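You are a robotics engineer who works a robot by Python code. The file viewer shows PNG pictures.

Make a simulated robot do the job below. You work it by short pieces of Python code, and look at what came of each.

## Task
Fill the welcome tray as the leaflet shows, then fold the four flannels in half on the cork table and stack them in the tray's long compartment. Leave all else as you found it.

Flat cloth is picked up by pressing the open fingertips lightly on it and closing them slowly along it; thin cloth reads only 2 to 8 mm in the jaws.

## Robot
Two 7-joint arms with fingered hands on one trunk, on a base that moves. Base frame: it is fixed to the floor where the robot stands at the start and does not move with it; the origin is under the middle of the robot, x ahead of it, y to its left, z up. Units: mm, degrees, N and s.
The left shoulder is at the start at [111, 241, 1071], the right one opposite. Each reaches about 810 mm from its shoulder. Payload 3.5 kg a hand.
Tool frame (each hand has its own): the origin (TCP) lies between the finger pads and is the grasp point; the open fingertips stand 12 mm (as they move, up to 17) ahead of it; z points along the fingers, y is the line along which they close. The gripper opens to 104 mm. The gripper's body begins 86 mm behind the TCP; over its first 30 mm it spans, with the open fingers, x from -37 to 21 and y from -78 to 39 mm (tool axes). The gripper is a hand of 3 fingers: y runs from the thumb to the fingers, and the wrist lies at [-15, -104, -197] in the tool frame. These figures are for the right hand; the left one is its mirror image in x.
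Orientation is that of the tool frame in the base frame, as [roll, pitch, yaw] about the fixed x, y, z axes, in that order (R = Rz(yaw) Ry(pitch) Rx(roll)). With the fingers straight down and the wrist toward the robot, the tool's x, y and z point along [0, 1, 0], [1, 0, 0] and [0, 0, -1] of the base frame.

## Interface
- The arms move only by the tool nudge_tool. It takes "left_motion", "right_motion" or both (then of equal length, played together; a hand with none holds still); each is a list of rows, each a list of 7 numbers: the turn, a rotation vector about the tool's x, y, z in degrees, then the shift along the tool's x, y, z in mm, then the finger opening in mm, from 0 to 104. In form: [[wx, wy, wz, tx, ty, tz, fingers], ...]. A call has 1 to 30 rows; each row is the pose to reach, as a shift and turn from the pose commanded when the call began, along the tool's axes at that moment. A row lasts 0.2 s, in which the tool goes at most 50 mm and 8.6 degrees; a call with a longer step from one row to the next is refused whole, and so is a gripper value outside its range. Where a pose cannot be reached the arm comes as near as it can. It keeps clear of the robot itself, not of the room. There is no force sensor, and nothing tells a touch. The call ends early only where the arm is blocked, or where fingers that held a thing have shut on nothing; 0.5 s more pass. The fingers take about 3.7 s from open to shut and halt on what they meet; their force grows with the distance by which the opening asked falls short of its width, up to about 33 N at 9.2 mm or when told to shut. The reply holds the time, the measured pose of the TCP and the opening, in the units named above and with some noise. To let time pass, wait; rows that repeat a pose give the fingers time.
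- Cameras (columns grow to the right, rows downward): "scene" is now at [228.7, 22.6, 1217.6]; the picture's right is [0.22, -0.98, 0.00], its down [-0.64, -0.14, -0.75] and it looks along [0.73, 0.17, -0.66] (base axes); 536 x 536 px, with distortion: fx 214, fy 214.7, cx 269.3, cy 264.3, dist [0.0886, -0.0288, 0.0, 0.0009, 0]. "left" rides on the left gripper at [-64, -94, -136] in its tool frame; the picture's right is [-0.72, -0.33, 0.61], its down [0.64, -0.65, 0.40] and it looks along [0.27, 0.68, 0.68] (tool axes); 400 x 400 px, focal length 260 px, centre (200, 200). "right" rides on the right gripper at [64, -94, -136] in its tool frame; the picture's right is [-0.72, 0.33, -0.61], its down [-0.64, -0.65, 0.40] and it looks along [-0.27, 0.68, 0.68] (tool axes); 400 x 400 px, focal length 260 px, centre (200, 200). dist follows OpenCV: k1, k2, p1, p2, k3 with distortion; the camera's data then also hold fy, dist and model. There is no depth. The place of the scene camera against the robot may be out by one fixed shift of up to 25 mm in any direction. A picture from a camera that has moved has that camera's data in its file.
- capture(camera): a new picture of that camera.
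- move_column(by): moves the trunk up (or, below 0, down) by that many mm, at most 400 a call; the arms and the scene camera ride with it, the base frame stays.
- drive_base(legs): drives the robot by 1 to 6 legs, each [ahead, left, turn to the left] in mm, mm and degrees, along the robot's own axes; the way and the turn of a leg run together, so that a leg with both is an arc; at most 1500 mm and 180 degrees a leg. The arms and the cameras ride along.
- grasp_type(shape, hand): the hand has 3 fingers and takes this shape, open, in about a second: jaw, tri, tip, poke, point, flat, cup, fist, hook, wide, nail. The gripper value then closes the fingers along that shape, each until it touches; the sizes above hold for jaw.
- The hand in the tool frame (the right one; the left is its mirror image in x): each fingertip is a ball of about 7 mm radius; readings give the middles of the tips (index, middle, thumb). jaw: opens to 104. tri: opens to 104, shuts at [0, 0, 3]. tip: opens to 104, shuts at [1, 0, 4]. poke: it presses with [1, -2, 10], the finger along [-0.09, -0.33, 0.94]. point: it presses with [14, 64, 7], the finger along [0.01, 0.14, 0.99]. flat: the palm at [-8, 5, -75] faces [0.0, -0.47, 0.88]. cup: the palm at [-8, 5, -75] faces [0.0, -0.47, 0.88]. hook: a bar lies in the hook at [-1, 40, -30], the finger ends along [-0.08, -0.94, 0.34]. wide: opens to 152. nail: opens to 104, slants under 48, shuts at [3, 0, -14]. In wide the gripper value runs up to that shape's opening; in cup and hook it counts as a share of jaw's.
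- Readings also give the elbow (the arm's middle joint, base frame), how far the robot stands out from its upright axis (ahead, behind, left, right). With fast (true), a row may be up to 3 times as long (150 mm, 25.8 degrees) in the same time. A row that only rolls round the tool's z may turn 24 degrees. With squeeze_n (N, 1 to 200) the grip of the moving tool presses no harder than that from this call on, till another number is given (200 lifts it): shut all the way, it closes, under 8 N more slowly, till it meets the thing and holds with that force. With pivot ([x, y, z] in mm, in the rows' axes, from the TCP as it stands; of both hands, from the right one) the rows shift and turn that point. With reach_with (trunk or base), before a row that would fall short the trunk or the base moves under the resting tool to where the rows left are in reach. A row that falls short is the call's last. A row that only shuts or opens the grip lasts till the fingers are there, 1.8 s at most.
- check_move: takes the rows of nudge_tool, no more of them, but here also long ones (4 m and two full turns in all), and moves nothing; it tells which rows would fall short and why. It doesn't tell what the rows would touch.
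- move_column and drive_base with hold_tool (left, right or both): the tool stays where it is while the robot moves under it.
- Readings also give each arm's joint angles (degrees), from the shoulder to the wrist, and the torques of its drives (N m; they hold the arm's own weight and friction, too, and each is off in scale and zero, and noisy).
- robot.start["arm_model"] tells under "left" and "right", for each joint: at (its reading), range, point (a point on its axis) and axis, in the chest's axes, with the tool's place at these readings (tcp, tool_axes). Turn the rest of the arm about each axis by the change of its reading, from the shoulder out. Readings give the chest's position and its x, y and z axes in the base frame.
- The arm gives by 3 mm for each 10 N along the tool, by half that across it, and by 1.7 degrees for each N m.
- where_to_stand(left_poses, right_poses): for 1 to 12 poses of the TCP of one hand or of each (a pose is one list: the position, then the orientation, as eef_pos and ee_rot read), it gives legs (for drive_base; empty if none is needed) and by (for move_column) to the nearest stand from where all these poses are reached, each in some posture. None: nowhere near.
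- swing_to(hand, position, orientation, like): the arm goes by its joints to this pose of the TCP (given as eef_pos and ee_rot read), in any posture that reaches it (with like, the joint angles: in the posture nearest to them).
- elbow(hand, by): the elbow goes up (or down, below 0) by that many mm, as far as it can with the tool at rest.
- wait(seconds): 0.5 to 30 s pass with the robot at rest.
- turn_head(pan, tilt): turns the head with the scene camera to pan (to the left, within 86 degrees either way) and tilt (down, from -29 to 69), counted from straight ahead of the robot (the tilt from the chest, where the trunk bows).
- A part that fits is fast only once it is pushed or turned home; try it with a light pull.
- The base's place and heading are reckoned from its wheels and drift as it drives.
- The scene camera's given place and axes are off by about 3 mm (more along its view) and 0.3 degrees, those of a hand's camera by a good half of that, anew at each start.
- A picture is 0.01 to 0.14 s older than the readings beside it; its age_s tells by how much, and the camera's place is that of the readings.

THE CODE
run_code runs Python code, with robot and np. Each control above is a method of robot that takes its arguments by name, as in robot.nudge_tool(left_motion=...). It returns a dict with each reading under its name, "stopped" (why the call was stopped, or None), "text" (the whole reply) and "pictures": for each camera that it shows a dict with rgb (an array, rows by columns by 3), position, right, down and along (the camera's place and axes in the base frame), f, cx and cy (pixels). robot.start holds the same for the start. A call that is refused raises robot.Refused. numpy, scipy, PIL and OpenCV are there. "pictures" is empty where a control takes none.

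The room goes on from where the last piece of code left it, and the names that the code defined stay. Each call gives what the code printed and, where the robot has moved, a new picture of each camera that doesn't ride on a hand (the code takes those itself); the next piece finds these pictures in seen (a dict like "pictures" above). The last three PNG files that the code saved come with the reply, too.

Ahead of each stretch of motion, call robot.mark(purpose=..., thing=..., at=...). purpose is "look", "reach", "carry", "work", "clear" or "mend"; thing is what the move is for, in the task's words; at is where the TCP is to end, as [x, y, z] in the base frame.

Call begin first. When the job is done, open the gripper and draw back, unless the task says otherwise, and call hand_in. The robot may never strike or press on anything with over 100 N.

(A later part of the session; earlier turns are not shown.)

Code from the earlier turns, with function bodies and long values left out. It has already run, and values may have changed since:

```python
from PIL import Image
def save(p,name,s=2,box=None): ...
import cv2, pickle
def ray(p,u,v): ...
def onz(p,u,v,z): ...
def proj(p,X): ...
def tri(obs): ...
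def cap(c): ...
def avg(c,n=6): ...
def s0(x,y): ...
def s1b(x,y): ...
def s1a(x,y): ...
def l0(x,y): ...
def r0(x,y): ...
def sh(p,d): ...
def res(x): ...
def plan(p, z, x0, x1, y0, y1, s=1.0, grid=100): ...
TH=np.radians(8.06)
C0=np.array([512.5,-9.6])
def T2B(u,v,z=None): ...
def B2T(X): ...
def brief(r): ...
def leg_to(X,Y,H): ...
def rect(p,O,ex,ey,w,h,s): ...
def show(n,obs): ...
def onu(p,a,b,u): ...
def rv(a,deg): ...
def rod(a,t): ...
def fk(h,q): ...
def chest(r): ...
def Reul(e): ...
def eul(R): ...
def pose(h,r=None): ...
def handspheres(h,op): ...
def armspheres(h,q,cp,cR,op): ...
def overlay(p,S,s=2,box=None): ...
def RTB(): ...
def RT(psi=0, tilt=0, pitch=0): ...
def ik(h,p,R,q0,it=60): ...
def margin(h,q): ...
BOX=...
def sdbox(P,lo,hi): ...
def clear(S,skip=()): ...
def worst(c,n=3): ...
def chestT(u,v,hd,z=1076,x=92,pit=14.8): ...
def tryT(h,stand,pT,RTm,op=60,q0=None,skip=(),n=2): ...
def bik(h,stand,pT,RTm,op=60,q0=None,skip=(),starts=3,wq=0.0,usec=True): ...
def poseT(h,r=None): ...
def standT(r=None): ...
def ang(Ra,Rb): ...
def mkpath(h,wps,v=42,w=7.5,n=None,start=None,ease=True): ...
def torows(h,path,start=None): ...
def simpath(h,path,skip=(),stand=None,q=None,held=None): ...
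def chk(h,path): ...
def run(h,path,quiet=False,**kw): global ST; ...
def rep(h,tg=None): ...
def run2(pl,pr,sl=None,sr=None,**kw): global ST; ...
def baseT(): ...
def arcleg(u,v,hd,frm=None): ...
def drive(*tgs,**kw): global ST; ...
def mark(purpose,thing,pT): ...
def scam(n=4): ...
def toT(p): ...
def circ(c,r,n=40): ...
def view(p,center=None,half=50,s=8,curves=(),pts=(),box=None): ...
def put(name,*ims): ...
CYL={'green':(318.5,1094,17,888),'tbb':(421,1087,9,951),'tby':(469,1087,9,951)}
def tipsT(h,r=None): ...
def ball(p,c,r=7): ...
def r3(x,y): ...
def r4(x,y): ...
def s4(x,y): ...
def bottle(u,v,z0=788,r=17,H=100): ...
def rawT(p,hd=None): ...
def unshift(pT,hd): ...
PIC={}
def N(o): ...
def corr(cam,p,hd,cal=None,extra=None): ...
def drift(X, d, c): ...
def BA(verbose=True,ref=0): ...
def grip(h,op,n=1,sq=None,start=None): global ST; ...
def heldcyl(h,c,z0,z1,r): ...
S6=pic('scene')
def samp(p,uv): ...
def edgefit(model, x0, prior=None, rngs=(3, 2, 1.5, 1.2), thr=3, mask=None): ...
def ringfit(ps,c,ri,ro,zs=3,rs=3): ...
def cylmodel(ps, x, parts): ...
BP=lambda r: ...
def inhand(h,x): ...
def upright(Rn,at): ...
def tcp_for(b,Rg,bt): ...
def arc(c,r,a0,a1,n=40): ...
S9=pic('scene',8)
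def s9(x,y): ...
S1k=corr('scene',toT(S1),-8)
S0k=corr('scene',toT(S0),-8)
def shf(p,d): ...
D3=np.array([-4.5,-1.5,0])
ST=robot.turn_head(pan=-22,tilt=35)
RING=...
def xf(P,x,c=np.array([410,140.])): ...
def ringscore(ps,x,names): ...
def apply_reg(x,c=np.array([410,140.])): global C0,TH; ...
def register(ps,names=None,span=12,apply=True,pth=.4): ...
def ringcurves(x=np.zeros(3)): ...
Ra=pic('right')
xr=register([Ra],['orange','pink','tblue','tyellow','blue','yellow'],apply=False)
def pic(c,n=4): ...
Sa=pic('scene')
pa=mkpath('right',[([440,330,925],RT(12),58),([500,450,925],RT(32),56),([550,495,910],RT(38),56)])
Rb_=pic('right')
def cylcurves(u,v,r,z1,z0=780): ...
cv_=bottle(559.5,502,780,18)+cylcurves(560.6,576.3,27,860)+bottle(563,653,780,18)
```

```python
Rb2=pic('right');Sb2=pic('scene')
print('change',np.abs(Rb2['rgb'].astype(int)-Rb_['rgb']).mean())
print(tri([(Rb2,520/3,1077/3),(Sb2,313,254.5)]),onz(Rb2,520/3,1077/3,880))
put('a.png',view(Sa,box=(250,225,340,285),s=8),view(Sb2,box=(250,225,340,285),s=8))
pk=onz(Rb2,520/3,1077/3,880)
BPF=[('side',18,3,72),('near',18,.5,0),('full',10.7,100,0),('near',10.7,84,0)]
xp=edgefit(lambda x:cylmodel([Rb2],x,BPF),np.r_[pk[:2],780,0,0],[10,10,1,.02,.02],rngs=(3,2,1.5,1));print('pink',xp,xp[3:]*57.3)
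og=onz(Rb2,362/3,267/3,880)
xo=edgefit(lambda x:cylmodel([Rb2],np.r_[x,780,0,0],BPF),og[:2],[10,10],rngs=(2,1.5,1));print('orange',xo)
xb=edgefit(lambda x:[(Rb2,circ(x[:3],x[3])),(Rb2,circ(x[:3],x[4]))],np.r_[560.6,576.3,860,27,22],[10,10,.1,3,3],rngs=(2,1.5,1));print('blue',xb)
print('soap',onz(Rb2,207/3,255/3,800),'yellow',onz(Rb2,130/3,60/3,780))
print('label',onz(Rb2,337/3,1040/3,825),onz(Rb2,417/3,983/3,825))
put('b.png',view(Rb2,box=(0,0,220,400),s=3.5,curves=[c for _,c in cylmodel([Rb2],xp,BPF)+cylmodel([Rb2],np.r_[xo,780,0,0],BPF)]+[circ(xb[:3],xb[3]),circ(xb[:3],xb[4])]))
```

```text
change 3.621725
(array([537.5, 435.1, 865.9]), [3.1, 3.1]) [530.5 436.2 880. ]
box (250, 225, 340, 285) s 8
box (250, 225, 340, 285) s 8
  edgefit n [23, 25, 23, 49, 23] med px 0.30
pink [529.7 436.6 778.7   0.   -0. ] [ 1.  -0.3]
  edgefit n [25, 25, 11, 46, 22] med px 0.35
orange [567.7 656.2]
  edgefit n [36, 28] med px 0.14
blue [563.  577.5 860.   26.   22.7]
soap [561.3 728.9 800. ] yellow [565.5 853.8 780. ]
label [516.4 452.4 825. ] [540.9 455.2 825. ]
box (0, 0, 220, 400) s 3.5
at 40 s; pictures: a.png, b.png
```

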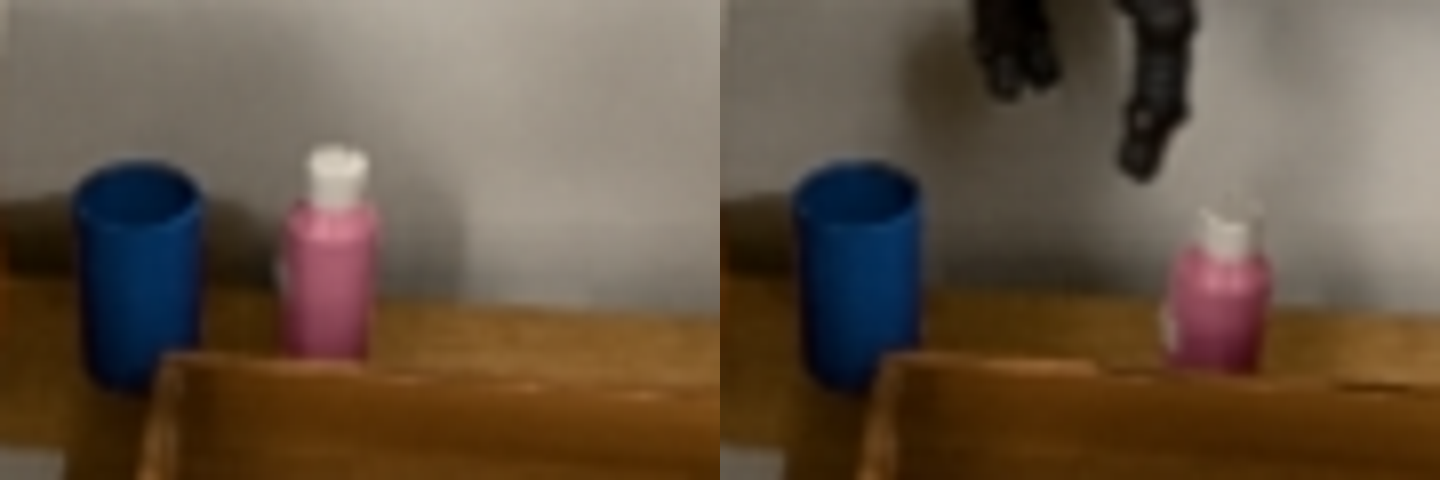

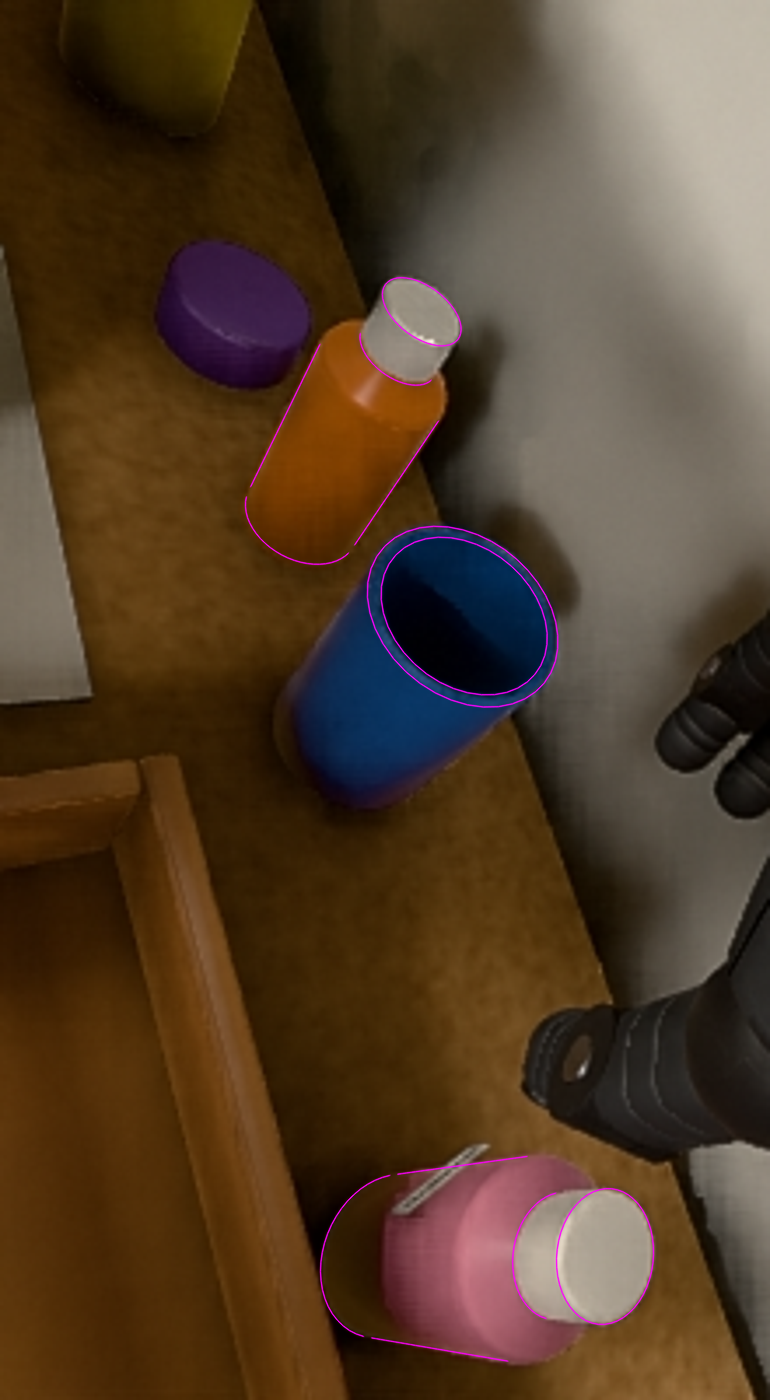

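```python
CYL.update({'pink':(530.5,436.3,18,881),'blue':(563,577.5,26.5,861),'orange':(567,656,18,881),'soap':(561,729,24,801),'yellow':(565,855,26.5,861)})
print(bik('right',standT(),[451.5,100,862],RT(66),50,q0=ST['right_joint angles'],starts=1))
Rg=RT(-16);g=np.array([530.5,436.3,851])+Rg@[1.5,0,0]
pa=mkpath('right',[(g+[1,6,58],RT(-8),54),(g+[0,0,38],Rg,52,25),(g,Rg,50,16)])
simpath('right',pa);chk('right',pa)
mark('reach','pink bottle',g)
run('right',pa)
Rc=pic('right')
put('a.png',view(Rc,box=(0,0,400,400),s=3,curves=bottle(530.5,436.3,780,18)))
```

```text
(array([ 42.,  85., -22.,  61., 118., -77., -68.]), 0.0, 38, [('trayblock', 39, 10), ('green', 50, 4)])
 sim right rows 12 ikerr 0.0 margin 28 q [100.  42. -85.  76.  50. -82.  80.] [('traylong', 5, (11, 20)), ('pink', 6, (11, 20)), ('wall', 23, (0, 14)), ('key', 29, (0, 40))]
 check: every row is in reach | right fingertips at the last pose, as now bent (base frame): [[1012.0, 508.0, 847.0], [1011.0, 491.0, 847.0], [941.0, 512.0, 848.0]]
t 42.8 right stopped None T [531.7 437.1 850.5] open 51.3 q [93.0, 41.7, -74.8, 75.8, 43.4, -85.8, 76.1] chest [-161.6  472.9 1075.8] ('err', array([ 0.8, -0.7, -0.5]), np.float64(0.39))
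box (0, 0, 400, 400) s 3
at 43 s; pictures: scene, a.png
```

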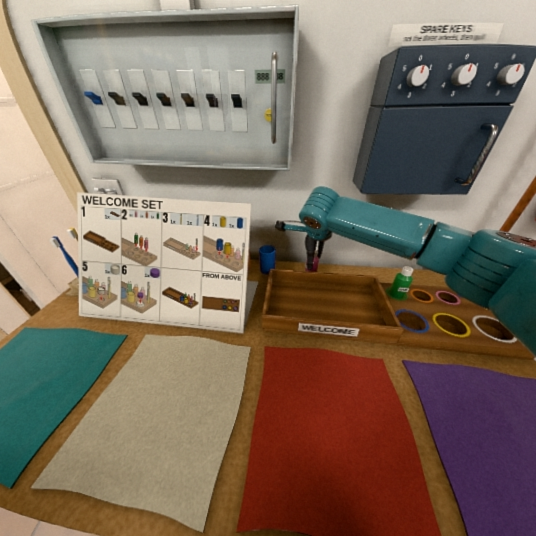

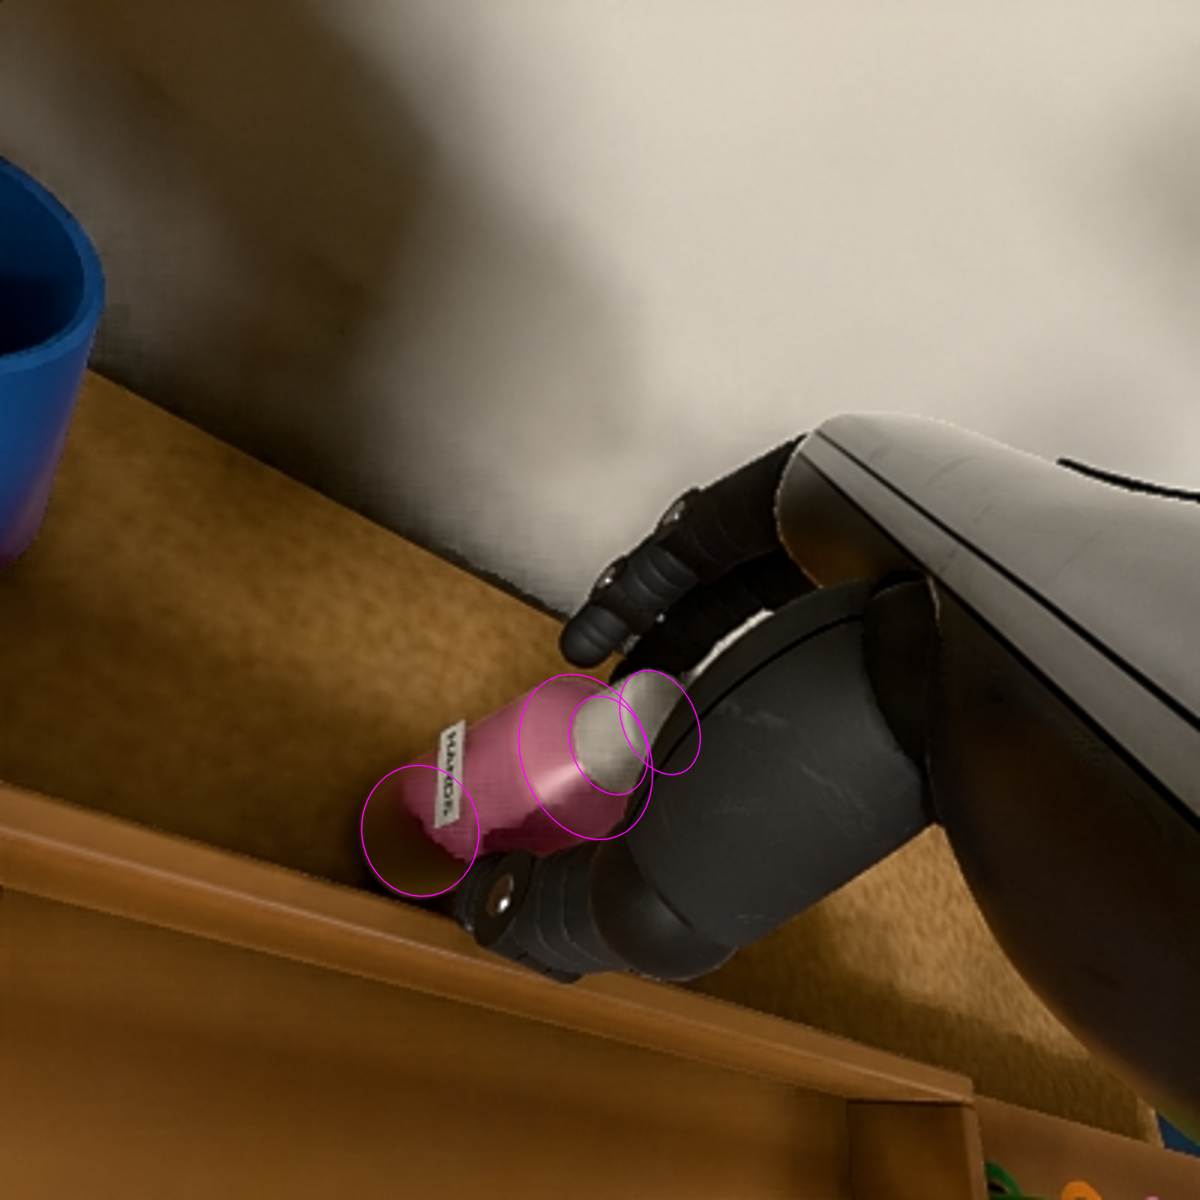

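```python
grip('right',0,1,15)
del CYL['pink']
HELD=heldcyl('right',(530.5,436.3),780,880,18)
p,R=poseT('right');bt=np.array([-1.3,-0.5,70.5]);at=R.T@[0,0,1.]
Rg2=upright(RT(66),at);c=RING['pink']
pa=mkpath('right',[(p+[0,0,45],R,0,25),(p+[-20,-5,80],R,0,35),([400,300,928],RT(10),0),([395,170,920],RT(45),0),(tcp_for([c[0]-6,c[1]+3,838],Rg2,bt),Rg2,0,35),(tcp_for([c[0],c[1],826],Rg2,bt),Rg2,0,15)])
simpath('right',[(a,b,30) for a,b,c_ in pa],held=HELD);chk('right',pa)
```

```text
t 44.7 right stopped None T [531.6 437.  850.8] open 30.0 q [93.0, 41.7, -74.7, 75.9, 43.5, -85.8, 76.1] chest [-161.6  472.9 1075.8] 
 tips [[6.7, 20.9, 2.8], [-12.3, 19.0, 4.3], [0.7, -23.1, 2.8]]
 sim right rows 18 ikerr 0.1 margin 23 q [100.  88. -80.  61. 121. -79. -67.] [('table', 6, (0, 54)), ('trayblock', 9, (17, 54)), ('traylong', 15, (8, 54)), ('green', 21, (10, 55))]
 check: every row is in reach | right fingertips at the last pose, as now bent (base frame): [[945.0, 184.0, 894.0], [963.0, 178.0, 893.0], [939.0, 141.0, 894.0]]
at 45 s; pictures: scene
```

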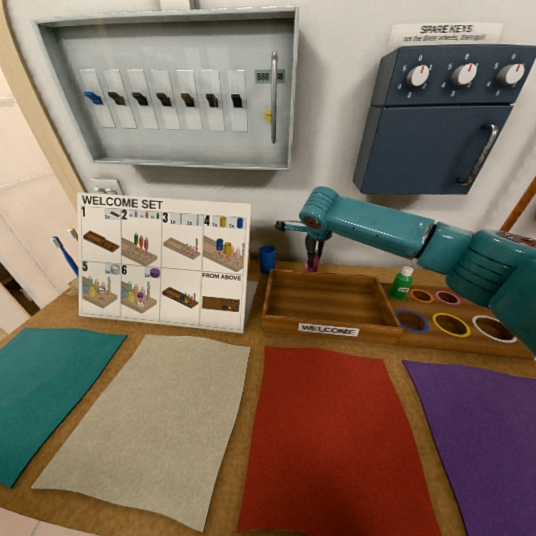

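```python
mark('carry','pink bottle',[451.5,100,862])
run('right',pa)
def hovercheck(h,ringname,bt,at,parts,r,name='a.png',prior=(2,2,1,.03,.03,.3),a_rng=None):
    Rh=pic(h);Sh=pic('scene');p,R=poseT(h);a=R@at
    x=edgefit(lambda x:cylmodel([Rh,Sh],x[:5],parts(x[5])),np.r_[p+R@bt,a[:2]/a[2],r],list(prior),mask=14,rngs=(3,2,1.5,1.2))
    print('held',x,'lean',x[3:5]*57.3,'in tool',inhand(h,x)[0])
    g=RING[ringname];az=np.degrees(np.arctan2(*(Rh['position']-g[:3])[1::-1]))
    xr=edgefit(lambda y:[(Rh,arc(np.r_[y,g[2]],rr,az-90,az+90)) for rr in g[3:]],g[:2],[3,3],rngs=(2.5,1.5,1));print('ring',xr,'map',g[:2])
    rings=[circ(np.r_[xr,g[2]],rr) for rr in g[3:]]
    put(name,view(Rh,x[:3]+[0,0,15],70,6.5,[c for _,c in cylmodel([Rh],x[:5],parts(x[5]))]+rings),view(Sh,x[:3]+[0,0,25],32,10,[c for _,c in cylmodel([Sh],x[:5],parts(x[5]))]+rings))
    return x,xr,Rh,Sh
x,xr,Rh,Sh=hovercheck('right','pink',bt,at,BP,18.05)
```

```text
t 48.7 right stopped None T [449.9 101.  896.4] open 28.9 q [91.3, 88.1, -70.4, 61.4, 120.6, -79.5, -66.3] chest [-161.1  473.1 1074.7] ('err', array([-0.4,  0.1, -0.1]), np.float64(0.45))
  edgefit n [22, 5, 9, 25, 17, 8, 6, 25] med px 0.23
held [448.3  99.1 828.    0.    0.   17.9] lean [1.9 1.4] in tool [ 0.3 -2.7 68.4]
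  edgefit n [36, 40] med px 0.12
ring [451.7 100.2] map [451.5 100.2]
box (78, 201, 218, 341) s 6.5
box (425, 253, 489, 317) s 10
at 49 s; pictures: scene, a.png
```

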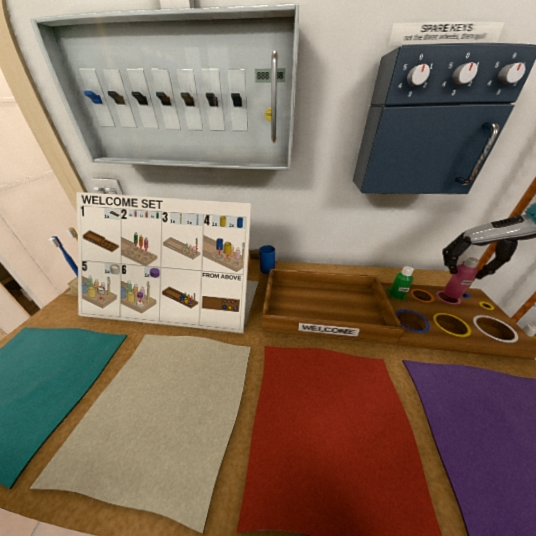

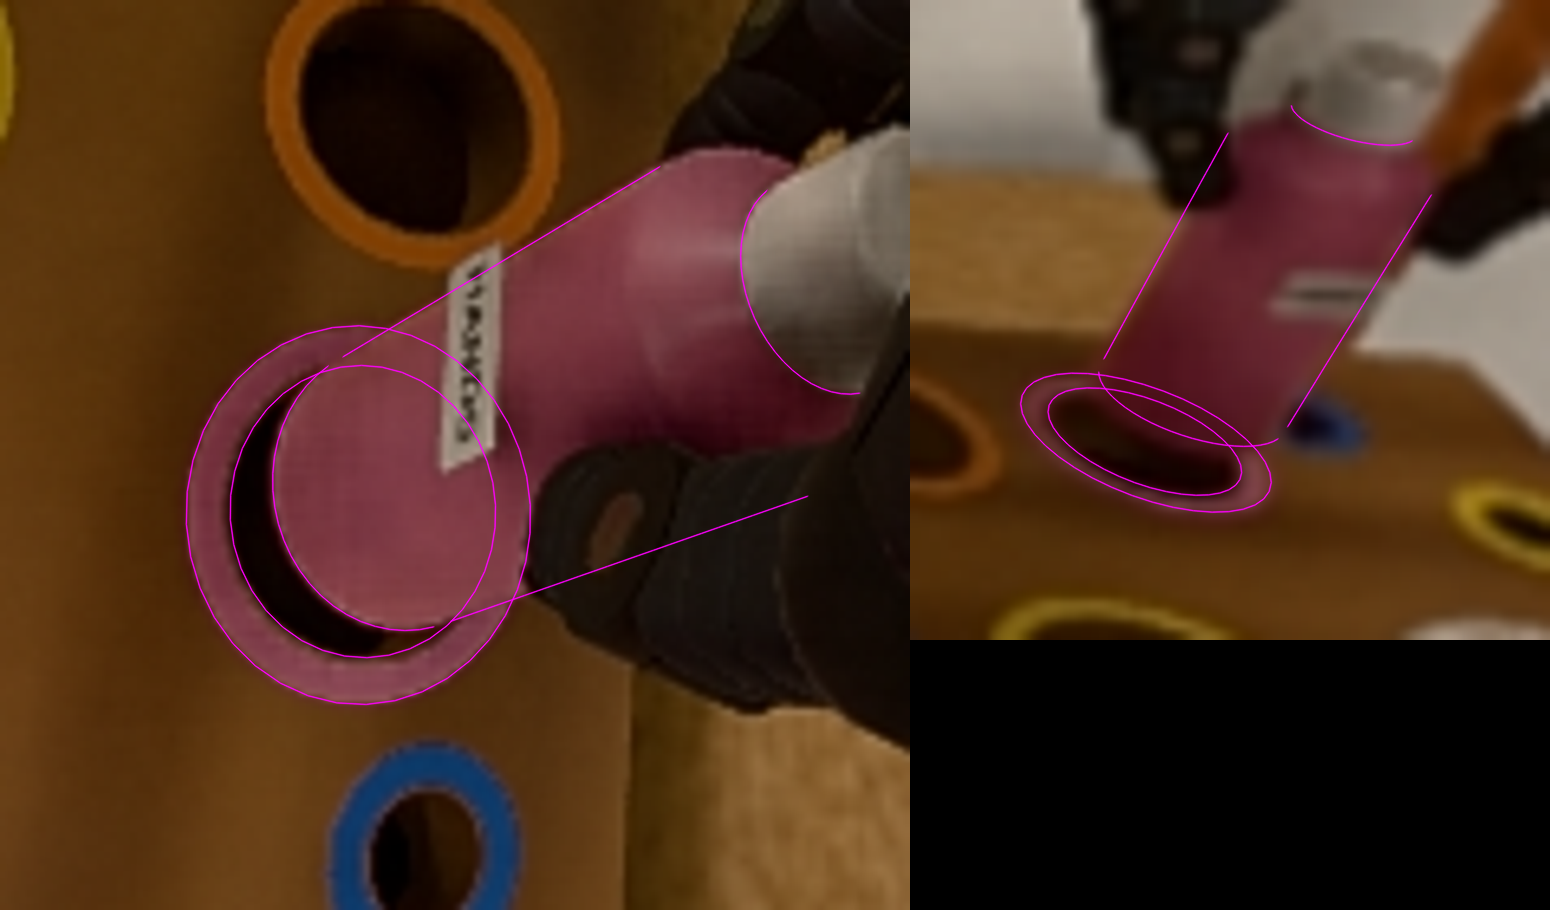

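```python
def tipcentre(h):
    t=np.array(ST[h+'_fingertips']);A=2*(t[1:,:2]-t[0,:2]);b=(t[1:,:2]**2).sum(1)-(t[0,:2]**2).sum();c=np.linalg.solve(A,b)
    return np.r_[c,t[:,2].mean()],np.linalg.norm(t[0,:2]-c)
def heldfit(h,Rh,L,parts,r,tc=None,sc=.7,sL=.5,lean0=(0,0),extra=()):
    # axis through the tip centre tc (tool frame), bottom L below it
    p,R=poseT(h);tc=tipcentre(h)[0] if tc is None else tc
    def mk(y):
        a=np.array([y[3],y[4],1.]);a/=np.linalg.norm(a);c=p+R@tc+np.r_[y[0],y[1],0]
        return np.r_[c-a*y[2],y[3],y[4]]
    y=edgefit(lambda y:cylmodel([Rh,*extra],mk(y),parts(y[5])),np.r_[0,0,L,lean0,r],[sc,sc,sL,.1,.1,.3],mask=14,rngs=(5,3,2,1.5,1.2))
    x=mk(y);print('tipc',tc,'y',y,'held',x[:3],'lean',x[3:5]*57.3,'in tool',inhand(h,x)[0]);return x
x=heldfit('right',Rh,67.2,BP,18.05,lean0=(.02,.015))
```

```text
edgefit n [22, 5, 9, 25] med px 0.14
tipc [-2.  -0.5  3.6] y [ 0.1  1.7 66.7  0.   0.  18.1] held [449.   99.6 826.2] lean [2.3 1.6] in tool [-0.2 -1.9 70.2]
at 49 s; pictures: none, as the robot has not moved
```

```python
bt,at=inhand('right',x);Rg2=upright(RT(66),at);c=np.r_[451.7,100.2]
pa=mkpath('right',[(tcp_for([c[0],c[1],818],Rg2,bt),Rg2,0,5),(tcp_for([c[0],c[1],803],Rg2,bt),Rg2,0,6)])
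run('right',pa)
def incheck(h,bt,at,parts,ringname,name='a.png'):
    Rh=pic(h);p,R=poseT(h);a=R@at;g=RING[ringname]
    put(name,view(Rh,p+R@bt+[0,0,20],70,6,[c_ for _,c_ in cylmodel([Rh],np.r_[p+R@bt,a[:2]/a[2]],parts)]+[circ(g[:3],g[4])]));return Rh
Rh=incheck('right',bt,at,BP(18),'pink')
```

```text
t 50.2 right stopped None T [449.8  99.6 873.2] open 28.9 q [87.3, 90.2, -73.3, 63.0, 127.1, -73.0, -71.8] chest [-161.2  473.1 1074.7] ('err', array([-0., -0.,  0.]), np.float64(0.4))
box (82, 199, 222, 339) s 6
at 50 s; pictures: scene, a.png
```

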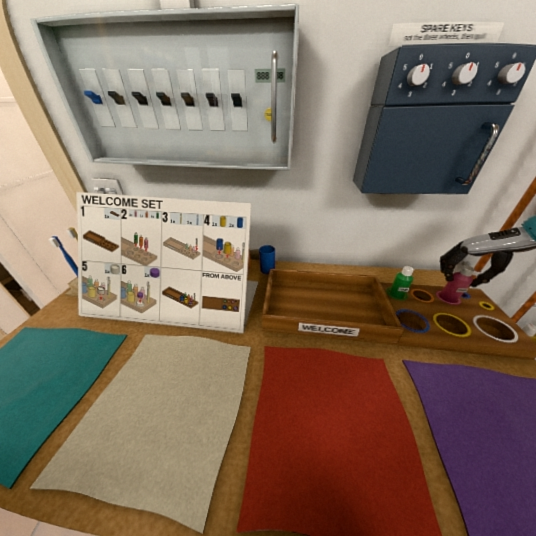

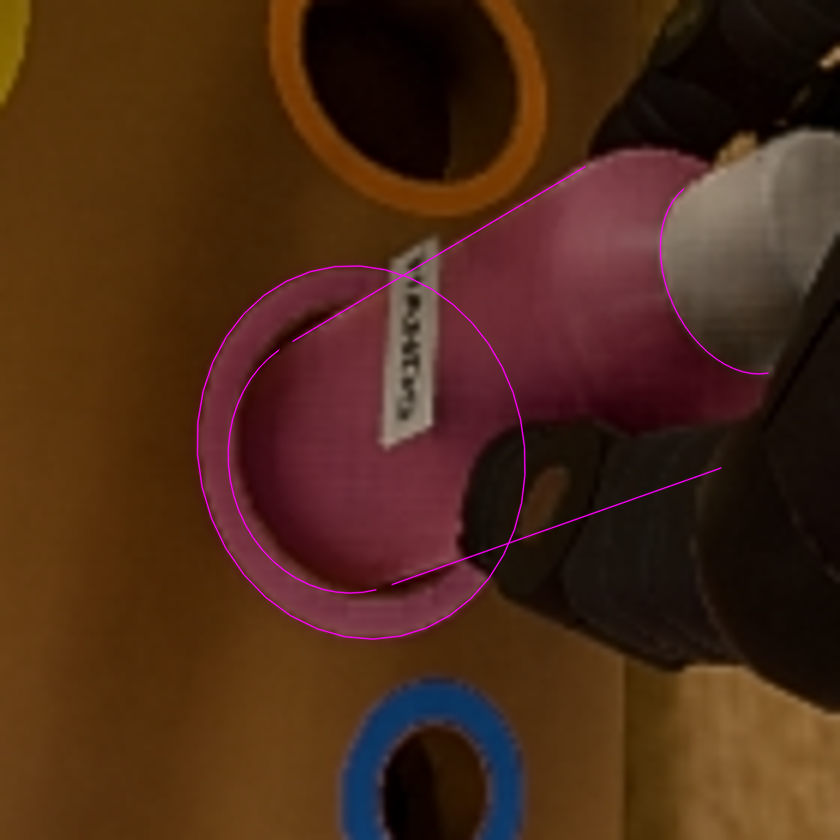

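```python
pa=mkpath('right',[(tcp_for([c[0],c[1],790.5],Rg2,bt),Rg2,0,6)])
run('right',pa)
mark('clear','pink bottle',[450,100,920])
grip('right',54)
p,R=poseT('right')
run('right',mkpath('right',[(p+[0,0,56],R,54,30)]))
CYL['pink']=(451.5,100.2,18,868);CYL['pinkcap']=(451.5,100.2,11,892);CYL['green']=(452,220.4,18,868);CYL['greencap']=(452,220.4,11,892)
def hclear(h,p,R,op,skip=(),n=2):
    S=handspheres(h,op);S[:,:3]=S[:,:3]@R.T+p;return worst(clear(S,skip),n)
out=[]
for psi in range(-30,71,10):
  for tilt in range(0,61,10):
    for pitch in (-10,0,10):
      R=RT(psi,tilt,pitch);g=np.array([567,656,846.])+R@[1.5,0,0]
      w=hclear('right',g,R,50,('orange',));w2=hclear('right',g+[0,0,15],R,32,('orange',))
      R2=RT(psi+55,tilt,pitch);w3=hclear('right',np.array([451.8,160.3,858]),R2,46)
      out.append((min(w[0][1],w2[0][1]),psi,tilt,pitch,w,w2[0],w3[0]))
for o in sorted(out,key=lambda o:-o[0])[:30]: print(o)
```

```text
t 51.2 right stopped None T [450.2  99.7 862.9] open 28.9 q [85.8, 90.2, -74.3, 62.8, 129.1, -71.0, -73.0] chest [-161.4  473.2 1074.8] ('err', array([0.4, 0. , 2.2]), np.float64(0.52))
t 52.5 right stopped None T [450.   99.7 860.8] open 52.0 q [85.6, 90.2, -74.5, 62.8, 129.4, -70.8, -73.2] chest [-161.3  473.1 1074.7] 
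 tips [[6.4, 33.3, 4.1], [-12.5, 33.8, 4.0], [0.2, -35.1, 2.6]]
t 53.7 right stopped None T [449.9 100.4 917.5] open 52.0 q [90.8, 89.7, -67.1, 62.5, 121.7, -79.8, -66.5] chest [-161.3  473.1 1074.7] ('err', array([-0.1,  0.7,  0.7]), np.float64(0.0))
(6, 50, 20, 10, [('blue', 6, 23), ('wall', 6, 14)], ('wall', 6, 19), ('pipe', -3, 37))
(5, 60, 10, 10, [('blue', 5, 23), ('wall', 15, 14)], ('fuse', 13, 37), ('greencap', -1, 14))
(5, 70, 0, 10, [('blue', 5, 23), ('fuse', 22, 37)], ('fuse', 7, 37), ('green', 2, 11))
(4, -10, 40, -10, [('wall', 4, 4), ('blue', 10, 17)], ('leaflet', 5, 38), ('pinkcap', -7, 25))
(3, 10, 50, 10, [('wall', 3, 14), ('blue', 4, 27)], ('wall', 7, 14), ('pinkcap', -10, 25))
(2, 0, 50, 0, [('wall', 6, 4), ('leaflet', 9, 38)], ('leaflet', 2, 38), ('pinkcap', -14, 25))
(2, 60, 20, 10, [('blue', 2, 23), ('wall', 2, 30)], ('wall', 2, 30), ('wall', -6, 37))
(2, 70, 10, 10, [('blue', 2, 23), ('wall', 11, 37)], ('wall', 11, 37), ('greencap', -1, 14))
(1, -10, 50, -10, [('blue', 1, 18), ('wall', 6, 4)], ('leaflet', 4, 38), ('pinkcap', -12, 25))
(1, 0, 50, -10, [('wall', 1, 4), ('blue', 9, 18)], ('wall', 6, 4), ('pinkcap', -9, 25))
(1, 0, 60, 10, [('blue', 1, 31), ('wall', 7, 14)], ('wall', 12, 14), ('pinkcap', -16, 25))
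(1, 20, 40, 10, [('wall', 1, 14), ('blue', 7, 26)], ('wall', 5, 14), ('pipe', -14, 37))
(1, 30, 30, 10, [('wall', 1, 14), ('blue', 10, 25)], ('wall', 5, 14), ('pipe', -12, 37))
(1, 40, 20, 10, [('wall', 5, 14), ('leaflet', 7, 38)], ('leaflet', 1, 38), ('pink', -2, 22))
(1, 40, 30, 10, [('wall', 1, 14), ('blue', 4, 25)], ('wall', 1, 19), ('pipe', -18, 37))
(0, 0, 30, -10, [('wall', 0, 4), ('leaflet', 15, 37)], ('wall', 5, 4), ('pinkcap', -1, 25))
(0, 0, 40, -10, [('wall', 0, 4), ('leaflet', 18, 38)], ('wall', 5, 4), ('pinkcap', -6, 25))
(0, 0, 60, 0, [('blue', 0, 30), ('wall', 6, 4)], ('wall', 10, 4), ('pinkcap', -14, 25))
(0, 10, 40, 0, [('wall', 0, 14), ('leaflet', 9, 38)], ('leaflet', 2, 38), ('pinkcap', -9, 25))
(0, 10, 50, 0, [('wall', 0, 14), ('blue', 8, 26)], ('wall', 4, 14), ('pipe', -15, 37))
(0, 40, 20, 0, [('wall', 0, 30), ('leaflet', 11, 38)], ('wall', 0, 30), ('greencap', -5, 4))
(-2, 10, 40, -10, [('wall', -2, 14), ('blue', 21, 26)], ('wall', -1, 30), ('pinkcap', -2, 25))
(-2, 10, 50, -10, [('wall', -2, 4), ('blue', 12, 26)], ('wall', -1, 30), ('pipe', -23, 37))
(-2, 10, 60, -10, [('wall', -2, 4), ('blue', 0, 30)], ('wall', 0, 30), ('pipe', -38, 37))
(-2, 10, 60, 0, [('blue', -2, 27), ('wall', 0, 14)], ('wall', 4, 14), ('pipe', -31, 37))
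(-2, 20, 30, 0, [('wall', -2, 14), ('leaflet', 8, 38)], ('leaflet', 0, 38), ('pinkcap', -4, 25))
(-2, 20, 50, 10, [('blue', -2, 26), ('wall', -1, 14)], ('wall', 3, 14), ('pipe', -37, 37))
(-2, 30, 40, 10, [('wall', -2, 14), ('blue', 2, 25)], ('wall', 1, 19), ('pipe', -35, 37))
(-2, 60, 0, 10, [('leaflet', 3, 38), ('blue', 9, 23)], ('leaflet', -2, 38), ('green', 0, 11))
(-3, 0, 60, -10, [('blue', -3, 30), ('wall', 2, 4)], ('wall', 6, 4), ('pinkcap', -10, 25))
at 54 s; pictures: scene
```

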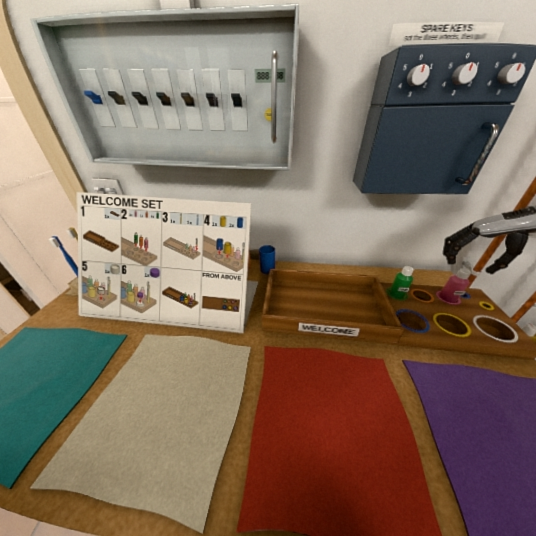

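```python
def toolrect(p,pT,R,ax,off=0,s=4,lo=(-170,-260),hi=(110,30)):
    # plane through TCP spanned by tool axis ax (to the right) and z (down)
    ex=R[:,ax];ey=R[:,2];O=pT+lo[0]*ex+lo[1]*ey+off*R[:,1-ax]
    im=rect(p,O,ex,ey,hi[0]-lo[0],hi[1]-lo[1],s);im=(255*(im/255.)**.7).astype(np.uint8);ov=im.copy()
    for a in range(lo[0]//20*20,hi[0],20): cv2.line(ov,(int((a-lo[0])*s),0),(int((a-lo[0])*s),im.shape[0]),(255,255,0),1)
    for a in range(lo[1]//20*20,hi[1],20): cv2.line(ov,(0,int((a-lo[1])*s)),(im.shape[1],int((a-lo[1])*s)),(255,255,0),1)
    im=cv2.addWeighted(im,.7,ov,.3,0)
    for a in range(lo[0]//20*20,hi[0],20): cv2.putText(im,str(a),(int((a-lo[0])*s)+2,12),0,.4,(255,0,0),1)
    for a in range(lo[1]//20*20,hi[1],20): cv2.putText(im,str(a),(2,int((a-lo[1])*s)-2),0,.4,(255,0,0),1)
    return im
S4k=corr('scene',PIC['S4'][2],0)
Image.fromarray(toolrect(S4k,np.array([316.8,1094.7,918.2]),RT(85),1)).save('a.png')
Image.fromarray(toolrect(Sb2,np.array([549.8,495,910.2]),RT(38),1)).save('b.png')
Image.fromarray(toolrect(S9,np.array([451.2,223.3,914.7]),RT(0),0,-40,lo=(-90,-260),hi=(110,30))).save('c.png')
S1s=shf(S1k,D3);S2s=shf(corr('scene',PIC['S2'][2],0),np.array([-5.5,-3,0]))
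print('sign TL',tri([(S6,537/2,56/2),(S1s,755/2,180/2),(Sa,392,23)]))
print('sign TR',tri([(S6,731/2,58/2),(S1s,917/2,164/2),(Sa,503,21)]))
print('fuse back BR',tri([(S6,398/2,322/2),(S1s,629/2,340/2)]))
print('heating TL',tri([(S6,955/2,177/2),(shf(S0k,D3),380,44)]))
```

```text
sign TL (array([ 633.5,  339.5, 1334.5]), [2.5, 0.8, 1.8])
sign TR (array([ 629.4,  141.3, 1333.4]), [1.8, 2.2, 2.9])
fuse back BR (array([ 634.3,  520.1, 1102.4]), [0.9, 0.9])
heating TL (array([ 629.7, -160.3, 1237.5]), [0.7, 0.7])
at 54 s; pictures: a.png, b.png, c.png
```

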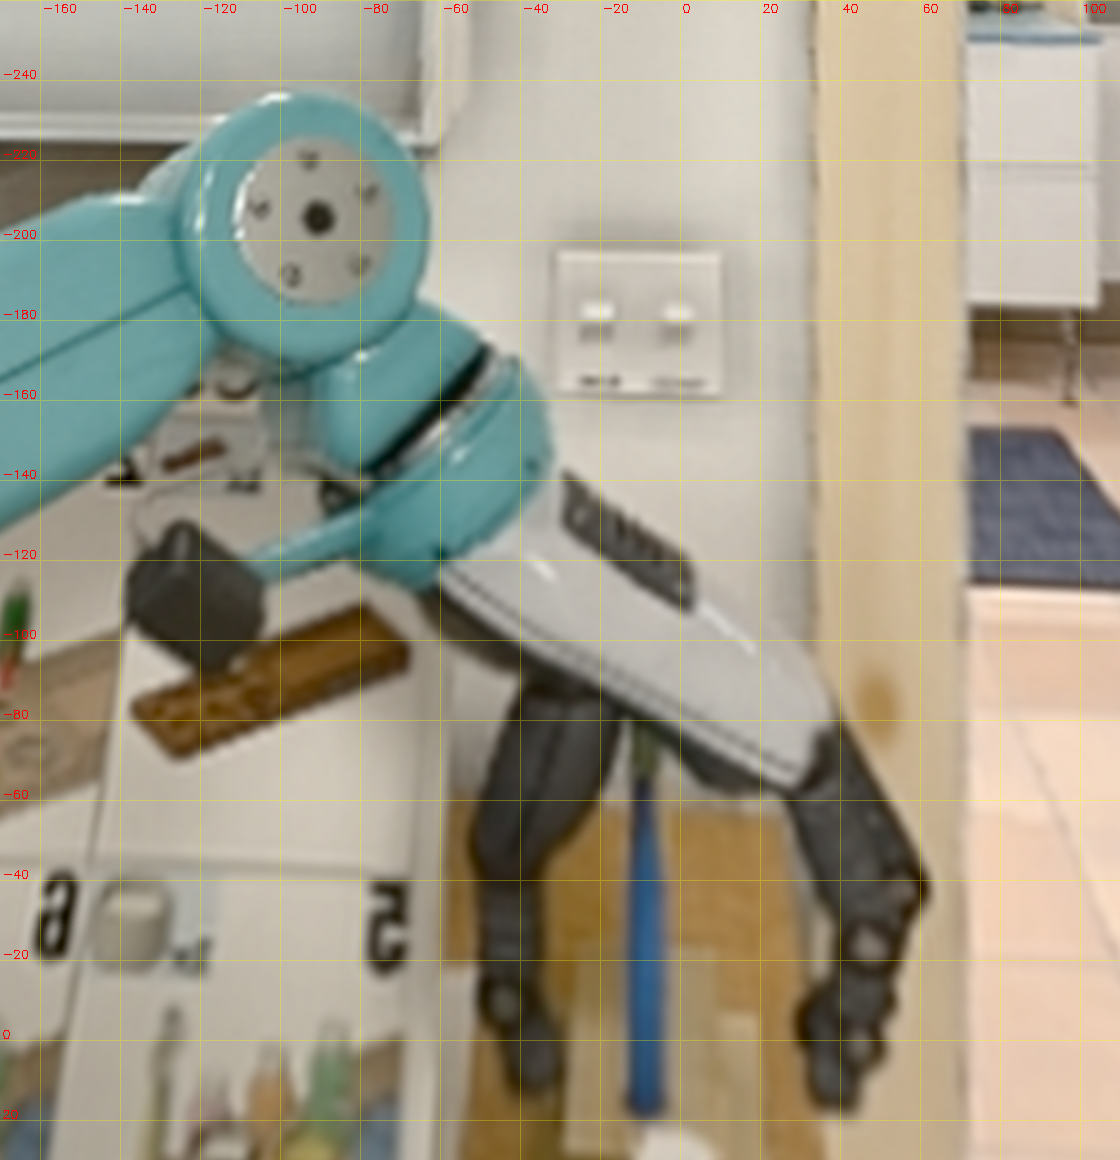

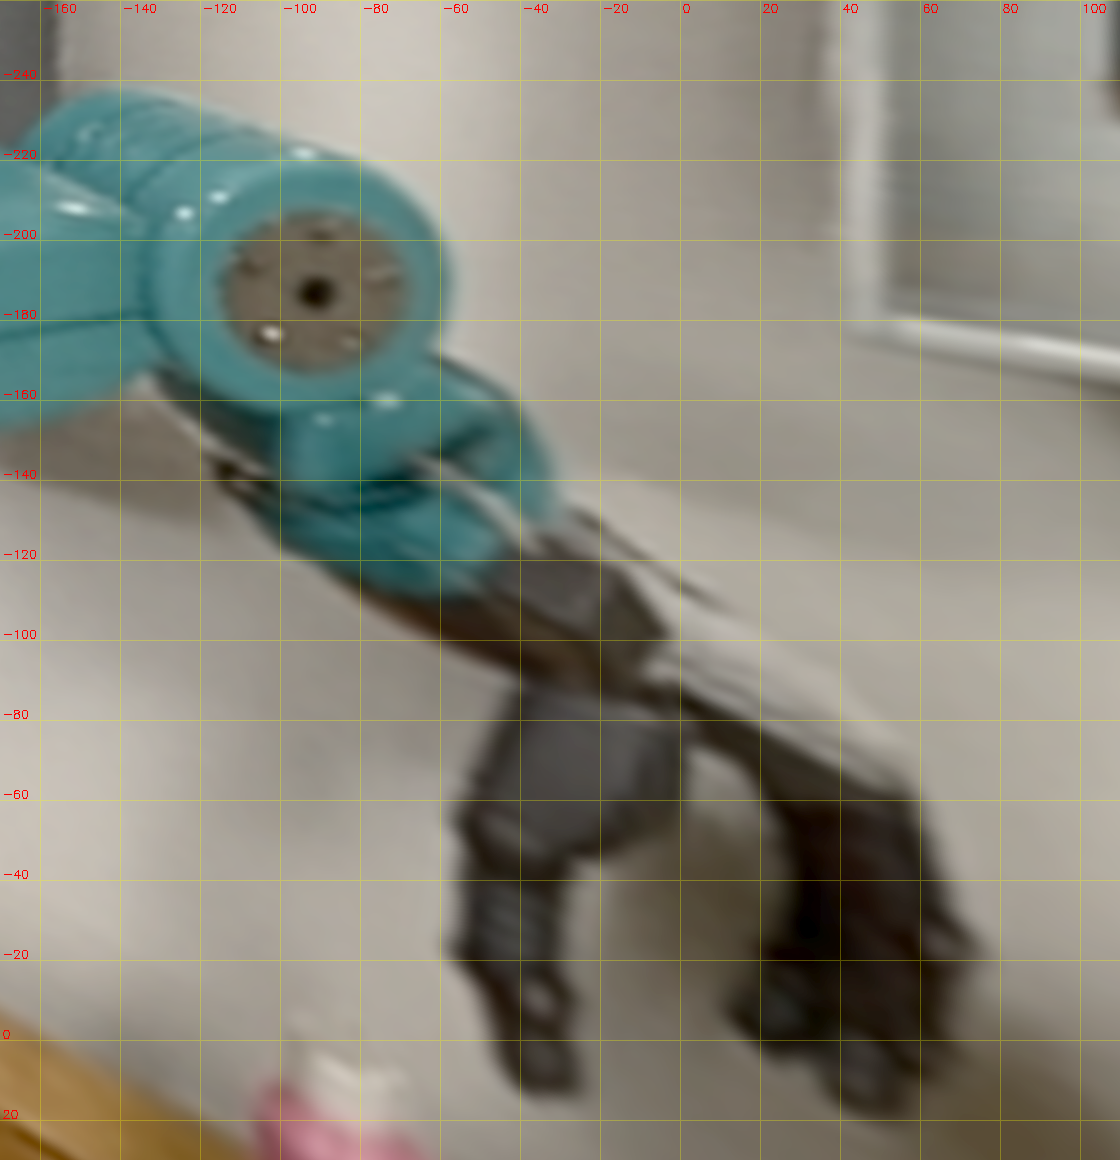

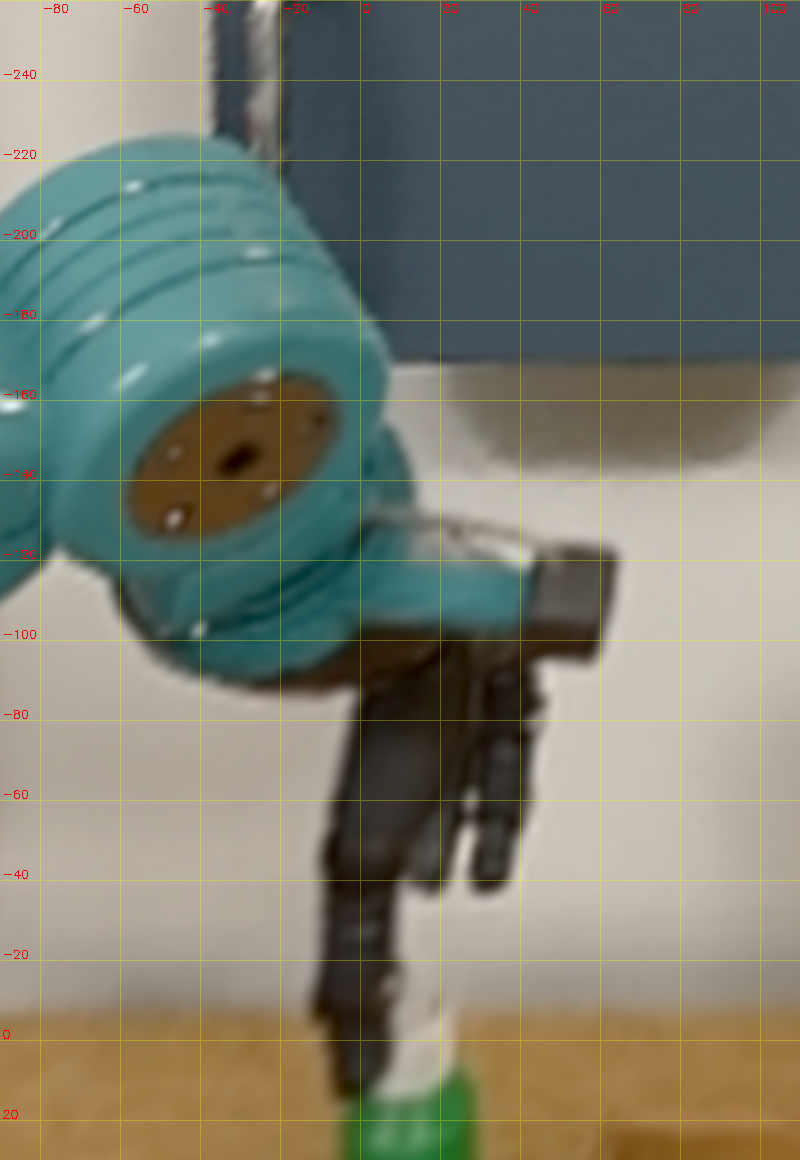

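```python
def handspheres(h,op):
    g=op/2+7;S=[]
    def chain(pts,n=3):
        pts=np.array(pts,float);S.append(pts[0])
        for a,b in zip(pts[:-1],pts[1:]):
            for t in np.linspace(0,1,n)[1:]: S.append(a*(1-t)+b*t)
    for x in (6.3,-11.3): chain([[x,g,4,7.5],[x,g+9,-9,8],[x*1.1,.55*g+28,-33,11.5],[x*1.2,.25*g+28,-58,10.5],[x*1.2,28,-75,13]])   # 0-17
    chain([[0,-g,3,8],[0,-g-6.5,-10,8.5],[3,-(.55*g+23),-42,10.5],[4,-(.3*g+22),-63,15],[0,-27,-82,15]])  # 18-26
    for x in (8,-16): chain([[x,18,-84,16],[x-4,-40,-118,21]],4)  # 27-34
    chain([[-15,-60,-138,33],[-15,-80,-165,30],[-15,-104,-197,43]],2)  # 35-37
    S.append([64,-102,-144,21]);S.append([35,-85,-145,14])  # 38,39
    S=np.array(S,float)
    if h=='left':S[:,0]*=-1
    return S
def armspheres(h,q,cp,cR,op):
    p,R,Ps,As=fk(h,q);S=handspheres(h,op)
    out=[np.c_[(cR@(R@S[:,:3].T+p[:,None])).T+cp,S[:,3]]]
    for a,b,r0_,r1_ in ((Ps[5],Ps[3],36,52),(Ps[3],Ps[1],55,60)):
        t=np.linspace(0,1,7)[:,None];out.append(np.c_[(cR@(a*(1-t)+b*t).T).T+cp,np.linspace(r0_,r1_,7)])
    return np.vstack(out)
BOX['wall']=([630,-800,0],[800,1170,2200]);BOX['fuse']=([522,520,1097],[640,1006,1342])
out=[]
for psi in range(-40,81,10):
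  for tilt in range(0,61,10):
    for pitch in (-10,0,10):
      R=RT(psi,tilt,pitch);g=np.array([567,656,846.])+R@[1.5,0,0]
      w=hclear('right',g,R,50,('orange',));w2=hclear('right',g+[0,0,15],R,32,('orange',))
      R2=RT(psi+50,tilt,pitch);w3=hclear('right',np.array([451.8,160.3,858]),R2,46)
      out.append((min(w[0][1],w2[0][1]),psi,tilt,pitch,w,w2[0],w3[0]))
for o in sorted(out,key=lambda o:-o[0])[:36]: print(o)
print('LEFT')
out=[]
for psi in range(-60,81,10):
  for tilt in range(0,61,10):
    for pitch in (0,):
      R=RT(psi,tilt,pitch);g=np.array([567,656,846.])+R@[-1.5,0,0]
      w=hclear('left',g,R,50,('orange',));w2=hclear('left',g+[0,0,15],R,32,('orange',))
      R2=RT(psi+50,tilt,pitch);w3=hclear('left',np.array([451.8,160.3,858]),R2,46)
      out.append((min(w[0][1],w2[0][1]),psi,tilt,pitch,w,w2[0],w3[0]))
for o in sorted(out,key=lambda o:-o[0])[:10]: print(o)
```

```text
(9, 50, 20, 10, [('wall', 9, 13), ('blue', 10, 21)], ('wall', 11, 17), ('green', -4, 11))
(8, 60, 10, 10, [('blue', 8, 21), ('wall', 17, 13)], ('blue', 18, 20), ('greencap', -4, 13))
(7, 40, 20, 10, [('wall', 7, 13), ('leaflet', 13, 38)], ('leaflet', 7, 38), ('pink', -4, 20))
(6, 60, 0, 10, [('leaflet', 11, 38), ('blue', 11, 21)], ('leaflet', 6, 38), ('green', -1, 11))
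(6, 70, 0, 10, [('blue', 6, 21), ('wall', 28, 13)], ('blue', 16, 20), ('green', 0, 11))
(5, -10, 40, -10, [('wall', 5, 4), ('blue', 13, 15)], ('leaflet', 8, 38), ('pinkcap', 2, 22))
(5, 0, 50, 0, [('wall', 6, 4), ('leaflet', 11, 38)], ('leaflet', 5, 38), ('pinkcap', -11, 22))
(4, -20, 40, -10, [('leaflet', 6, 37), ('blue', 6, 15)], ('leaflet', 4, 38), ('pinkcap', 4, 23))
(4, 10, 50, 10, [('wall', 4, 13), ('blue', 11, 24)], ('wall', 9, 13), ('pinkcap', -13, 22))
(4, 50, 10, 10, [('leaflet', 10, 38), ('wall', 13, 13)], ('leaflet', 4, 38), ('green', -3, 11))
(4, 60, 20, 10, [('blue', 4, 21), ('wall', 8, 31)], ('wall', 8, 31), ('green', -6, 11))
(3, -10, 50, -10, [('blue', 3, 16), ('wall', 6, 4)], ('leaflet', 7, 38), ('pinkcap', -5, 22))
(3, 30, 30, 10, [('wall', 3, 13), ('blue', 17, 22)], ('wall', 7, 13), ('pinkcap', -5, 22))
(3, 40, 20, 0, [('wall', 3, 13), ('leaflet', 15, 38)], ('wall', 5, 17), ('greencap', -6, 4))
(3, 40, 30, 10, [('wall', 3, 13), ('blue', 11, 22)], ('wall', 6, 17), ('pipe', -10, 37))
(3, 50, 20, 0, [('wall', 3, 31), ('blue', 14, 21)], ('wall', 3, 31), ('greencap', -7, 4))
(3, 70, 10, 10, [('blue', 3, 21), ('wall', 19, 31)], ('blue', 15, 20), ('greencap', -3, 13))
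(2, 0, 50, -10, [('wall', 2, 4), ('blue', 8, 31)], ('wall', 7, 4), ('pinkcap', -6, 22))
(2, 20, 40, 10, [('wall', 2, 13), ('blue', 15, 23)], ('wall', 7, 13), ('pinkcap', -9, 22))
(1, -10, 30, -10, [('wall', 3, 4), ('leaflet', 3, 37)], ('leaflet', 1, 37), ('pinkcap', 9, 22))
(1, 0, 30, -10, [('wall', 1, 4), ('leaflet', 19, 38)], ('wall', 6, 4), ('pinkcap', 6, 22))
(1, 0, 40, -10, [('wall', 1, 4), ('leaflet', 20, 38)], ('wall', 6, 4), ('pinkcap', 0, 22))
(1, 0, 60, 10, [('blue', 1, 32), ('wall', 8, 13)], ('wall', 13, 13), ('pinkcap', -17, 22))
(1, 10, 40, 0, [('wall', 1, 13), ('leaflet', 12, 38)], ('leaflet', 5, 38), ('pinkcap', -8, 22))
(1, 10, 50, 0, [('wall', 1, 13), ('blue', 13, 31)], ('wall', 6, 13), ('pinkcap', -9, 22))
(1, 10, 60, 0, [('wall', 1, 13), ('blue', 1, 31)], ('wall', 6, 13), ('pinkcap', -8, 22))
(1, 30, 40, 10, [('wall', 1, 13), ('blue', 10, 22)], ('wall', 5, 13), ('pipe', -19, 37))
(1, 50, 10, 0, [('leaflet', 8, 38), ('wall', 10, 13)], ('leaflet', 1, 38), ('greencap', -6, 13))
(1, 50, 30, 10, [('wall', 1, 31), ('blue', 6, 21)], ('wall', 1, 31), ('green', -5, 11))
(1, 60, 10, 0, [('blue', 12, 20), ('wall', 13, 31)], ('fuse', 1, 37), ('greencap', -10, 13))
(1, 60, 20, 0, [('wall', 1, 31), ('blue', 10, 21)], ('wall', 1, 31), ('greencap', -10, 13))
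(1, 70, 10, 0, [('blue', 8, 20), ('wall', 11, 37)], ('fuse', 1, 37), ('key', -11, 37))
(1, 80, 0, 10, [('blue', 1, 21), ('wall', 30, 37)], ('blue', 14, 20), ('green', 4, 11))
(0, 0, 20, -10, [('leaflet', 0, 37), ('wall', 1, 4)], ('leaflet', 3, 37), ('green', 10, 1))
(0, 10, 60, 10, [('blue', 0, 33), ('wall', 3, 13)], ('wall', 7, 13), ('pink', -12, 21))
(0, 20, 30, 0, [('wall', 0, 13), ('leaflet', 11, 38)], ('leaflet', 4, 38), ('pinkcap', -3, 22))
LEFT
(9, -10, 50, 0, [('blue', 9, 6), ('wall', 10, 13)], ('wall', 15, 13), ('pinkcap', -16, 23))
(6, 0, 40, 0, [('wall', 6, 4), ('blue', 19, 24)], ('wall', 11, 4), ('pinkcap', -10, 22))
(6, 0, 50, 0, [('wall', 6, 4), ('blue', 9, 24)], ('wall', 11, 4), ('pinkcap', -14, 22))
(3, 40, 20, 0, [('wall', 4, 4), ('blue', 14, 21)], ('fuse', 3, 37), ('greencap', -7, 13))
(3, 50, 20, 0, [('wall', 6, 8), ('blue', 9, 21)], ('fuse', 3, 37), ('greencap', -6, 4))
(2, 10, 30, 0, [('wall', 2, 4), ('leaflet', 13, 37)], ('wall', 7, 4), ('pinkcap', -7, 22))
(2, 10, 40, 0, [('wall', 2, 4), ('blue', 15, 23)], ('wall', 7, 4), ('pinkcap', -9, 22))
(2, 30, 20, 0, [('wall', 2, 4), ('blue', 20, 21)], ('fuse', 7, 37), ('greencap', -5, 13))
(2, 40, 10, 0, [('leaflet', 6, 37), ('wall', 8, 4)], ('fuse', 2, 37), ('greencap', -5, 13))
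(1, -20, 50, 0, [('leaflet', 1, 37), ('blue', 4, 5)], ('leaflet', 1, 37), ('pinkcap', -13, 23))
at 54 s; pictures: none, as the robot has not moved
```

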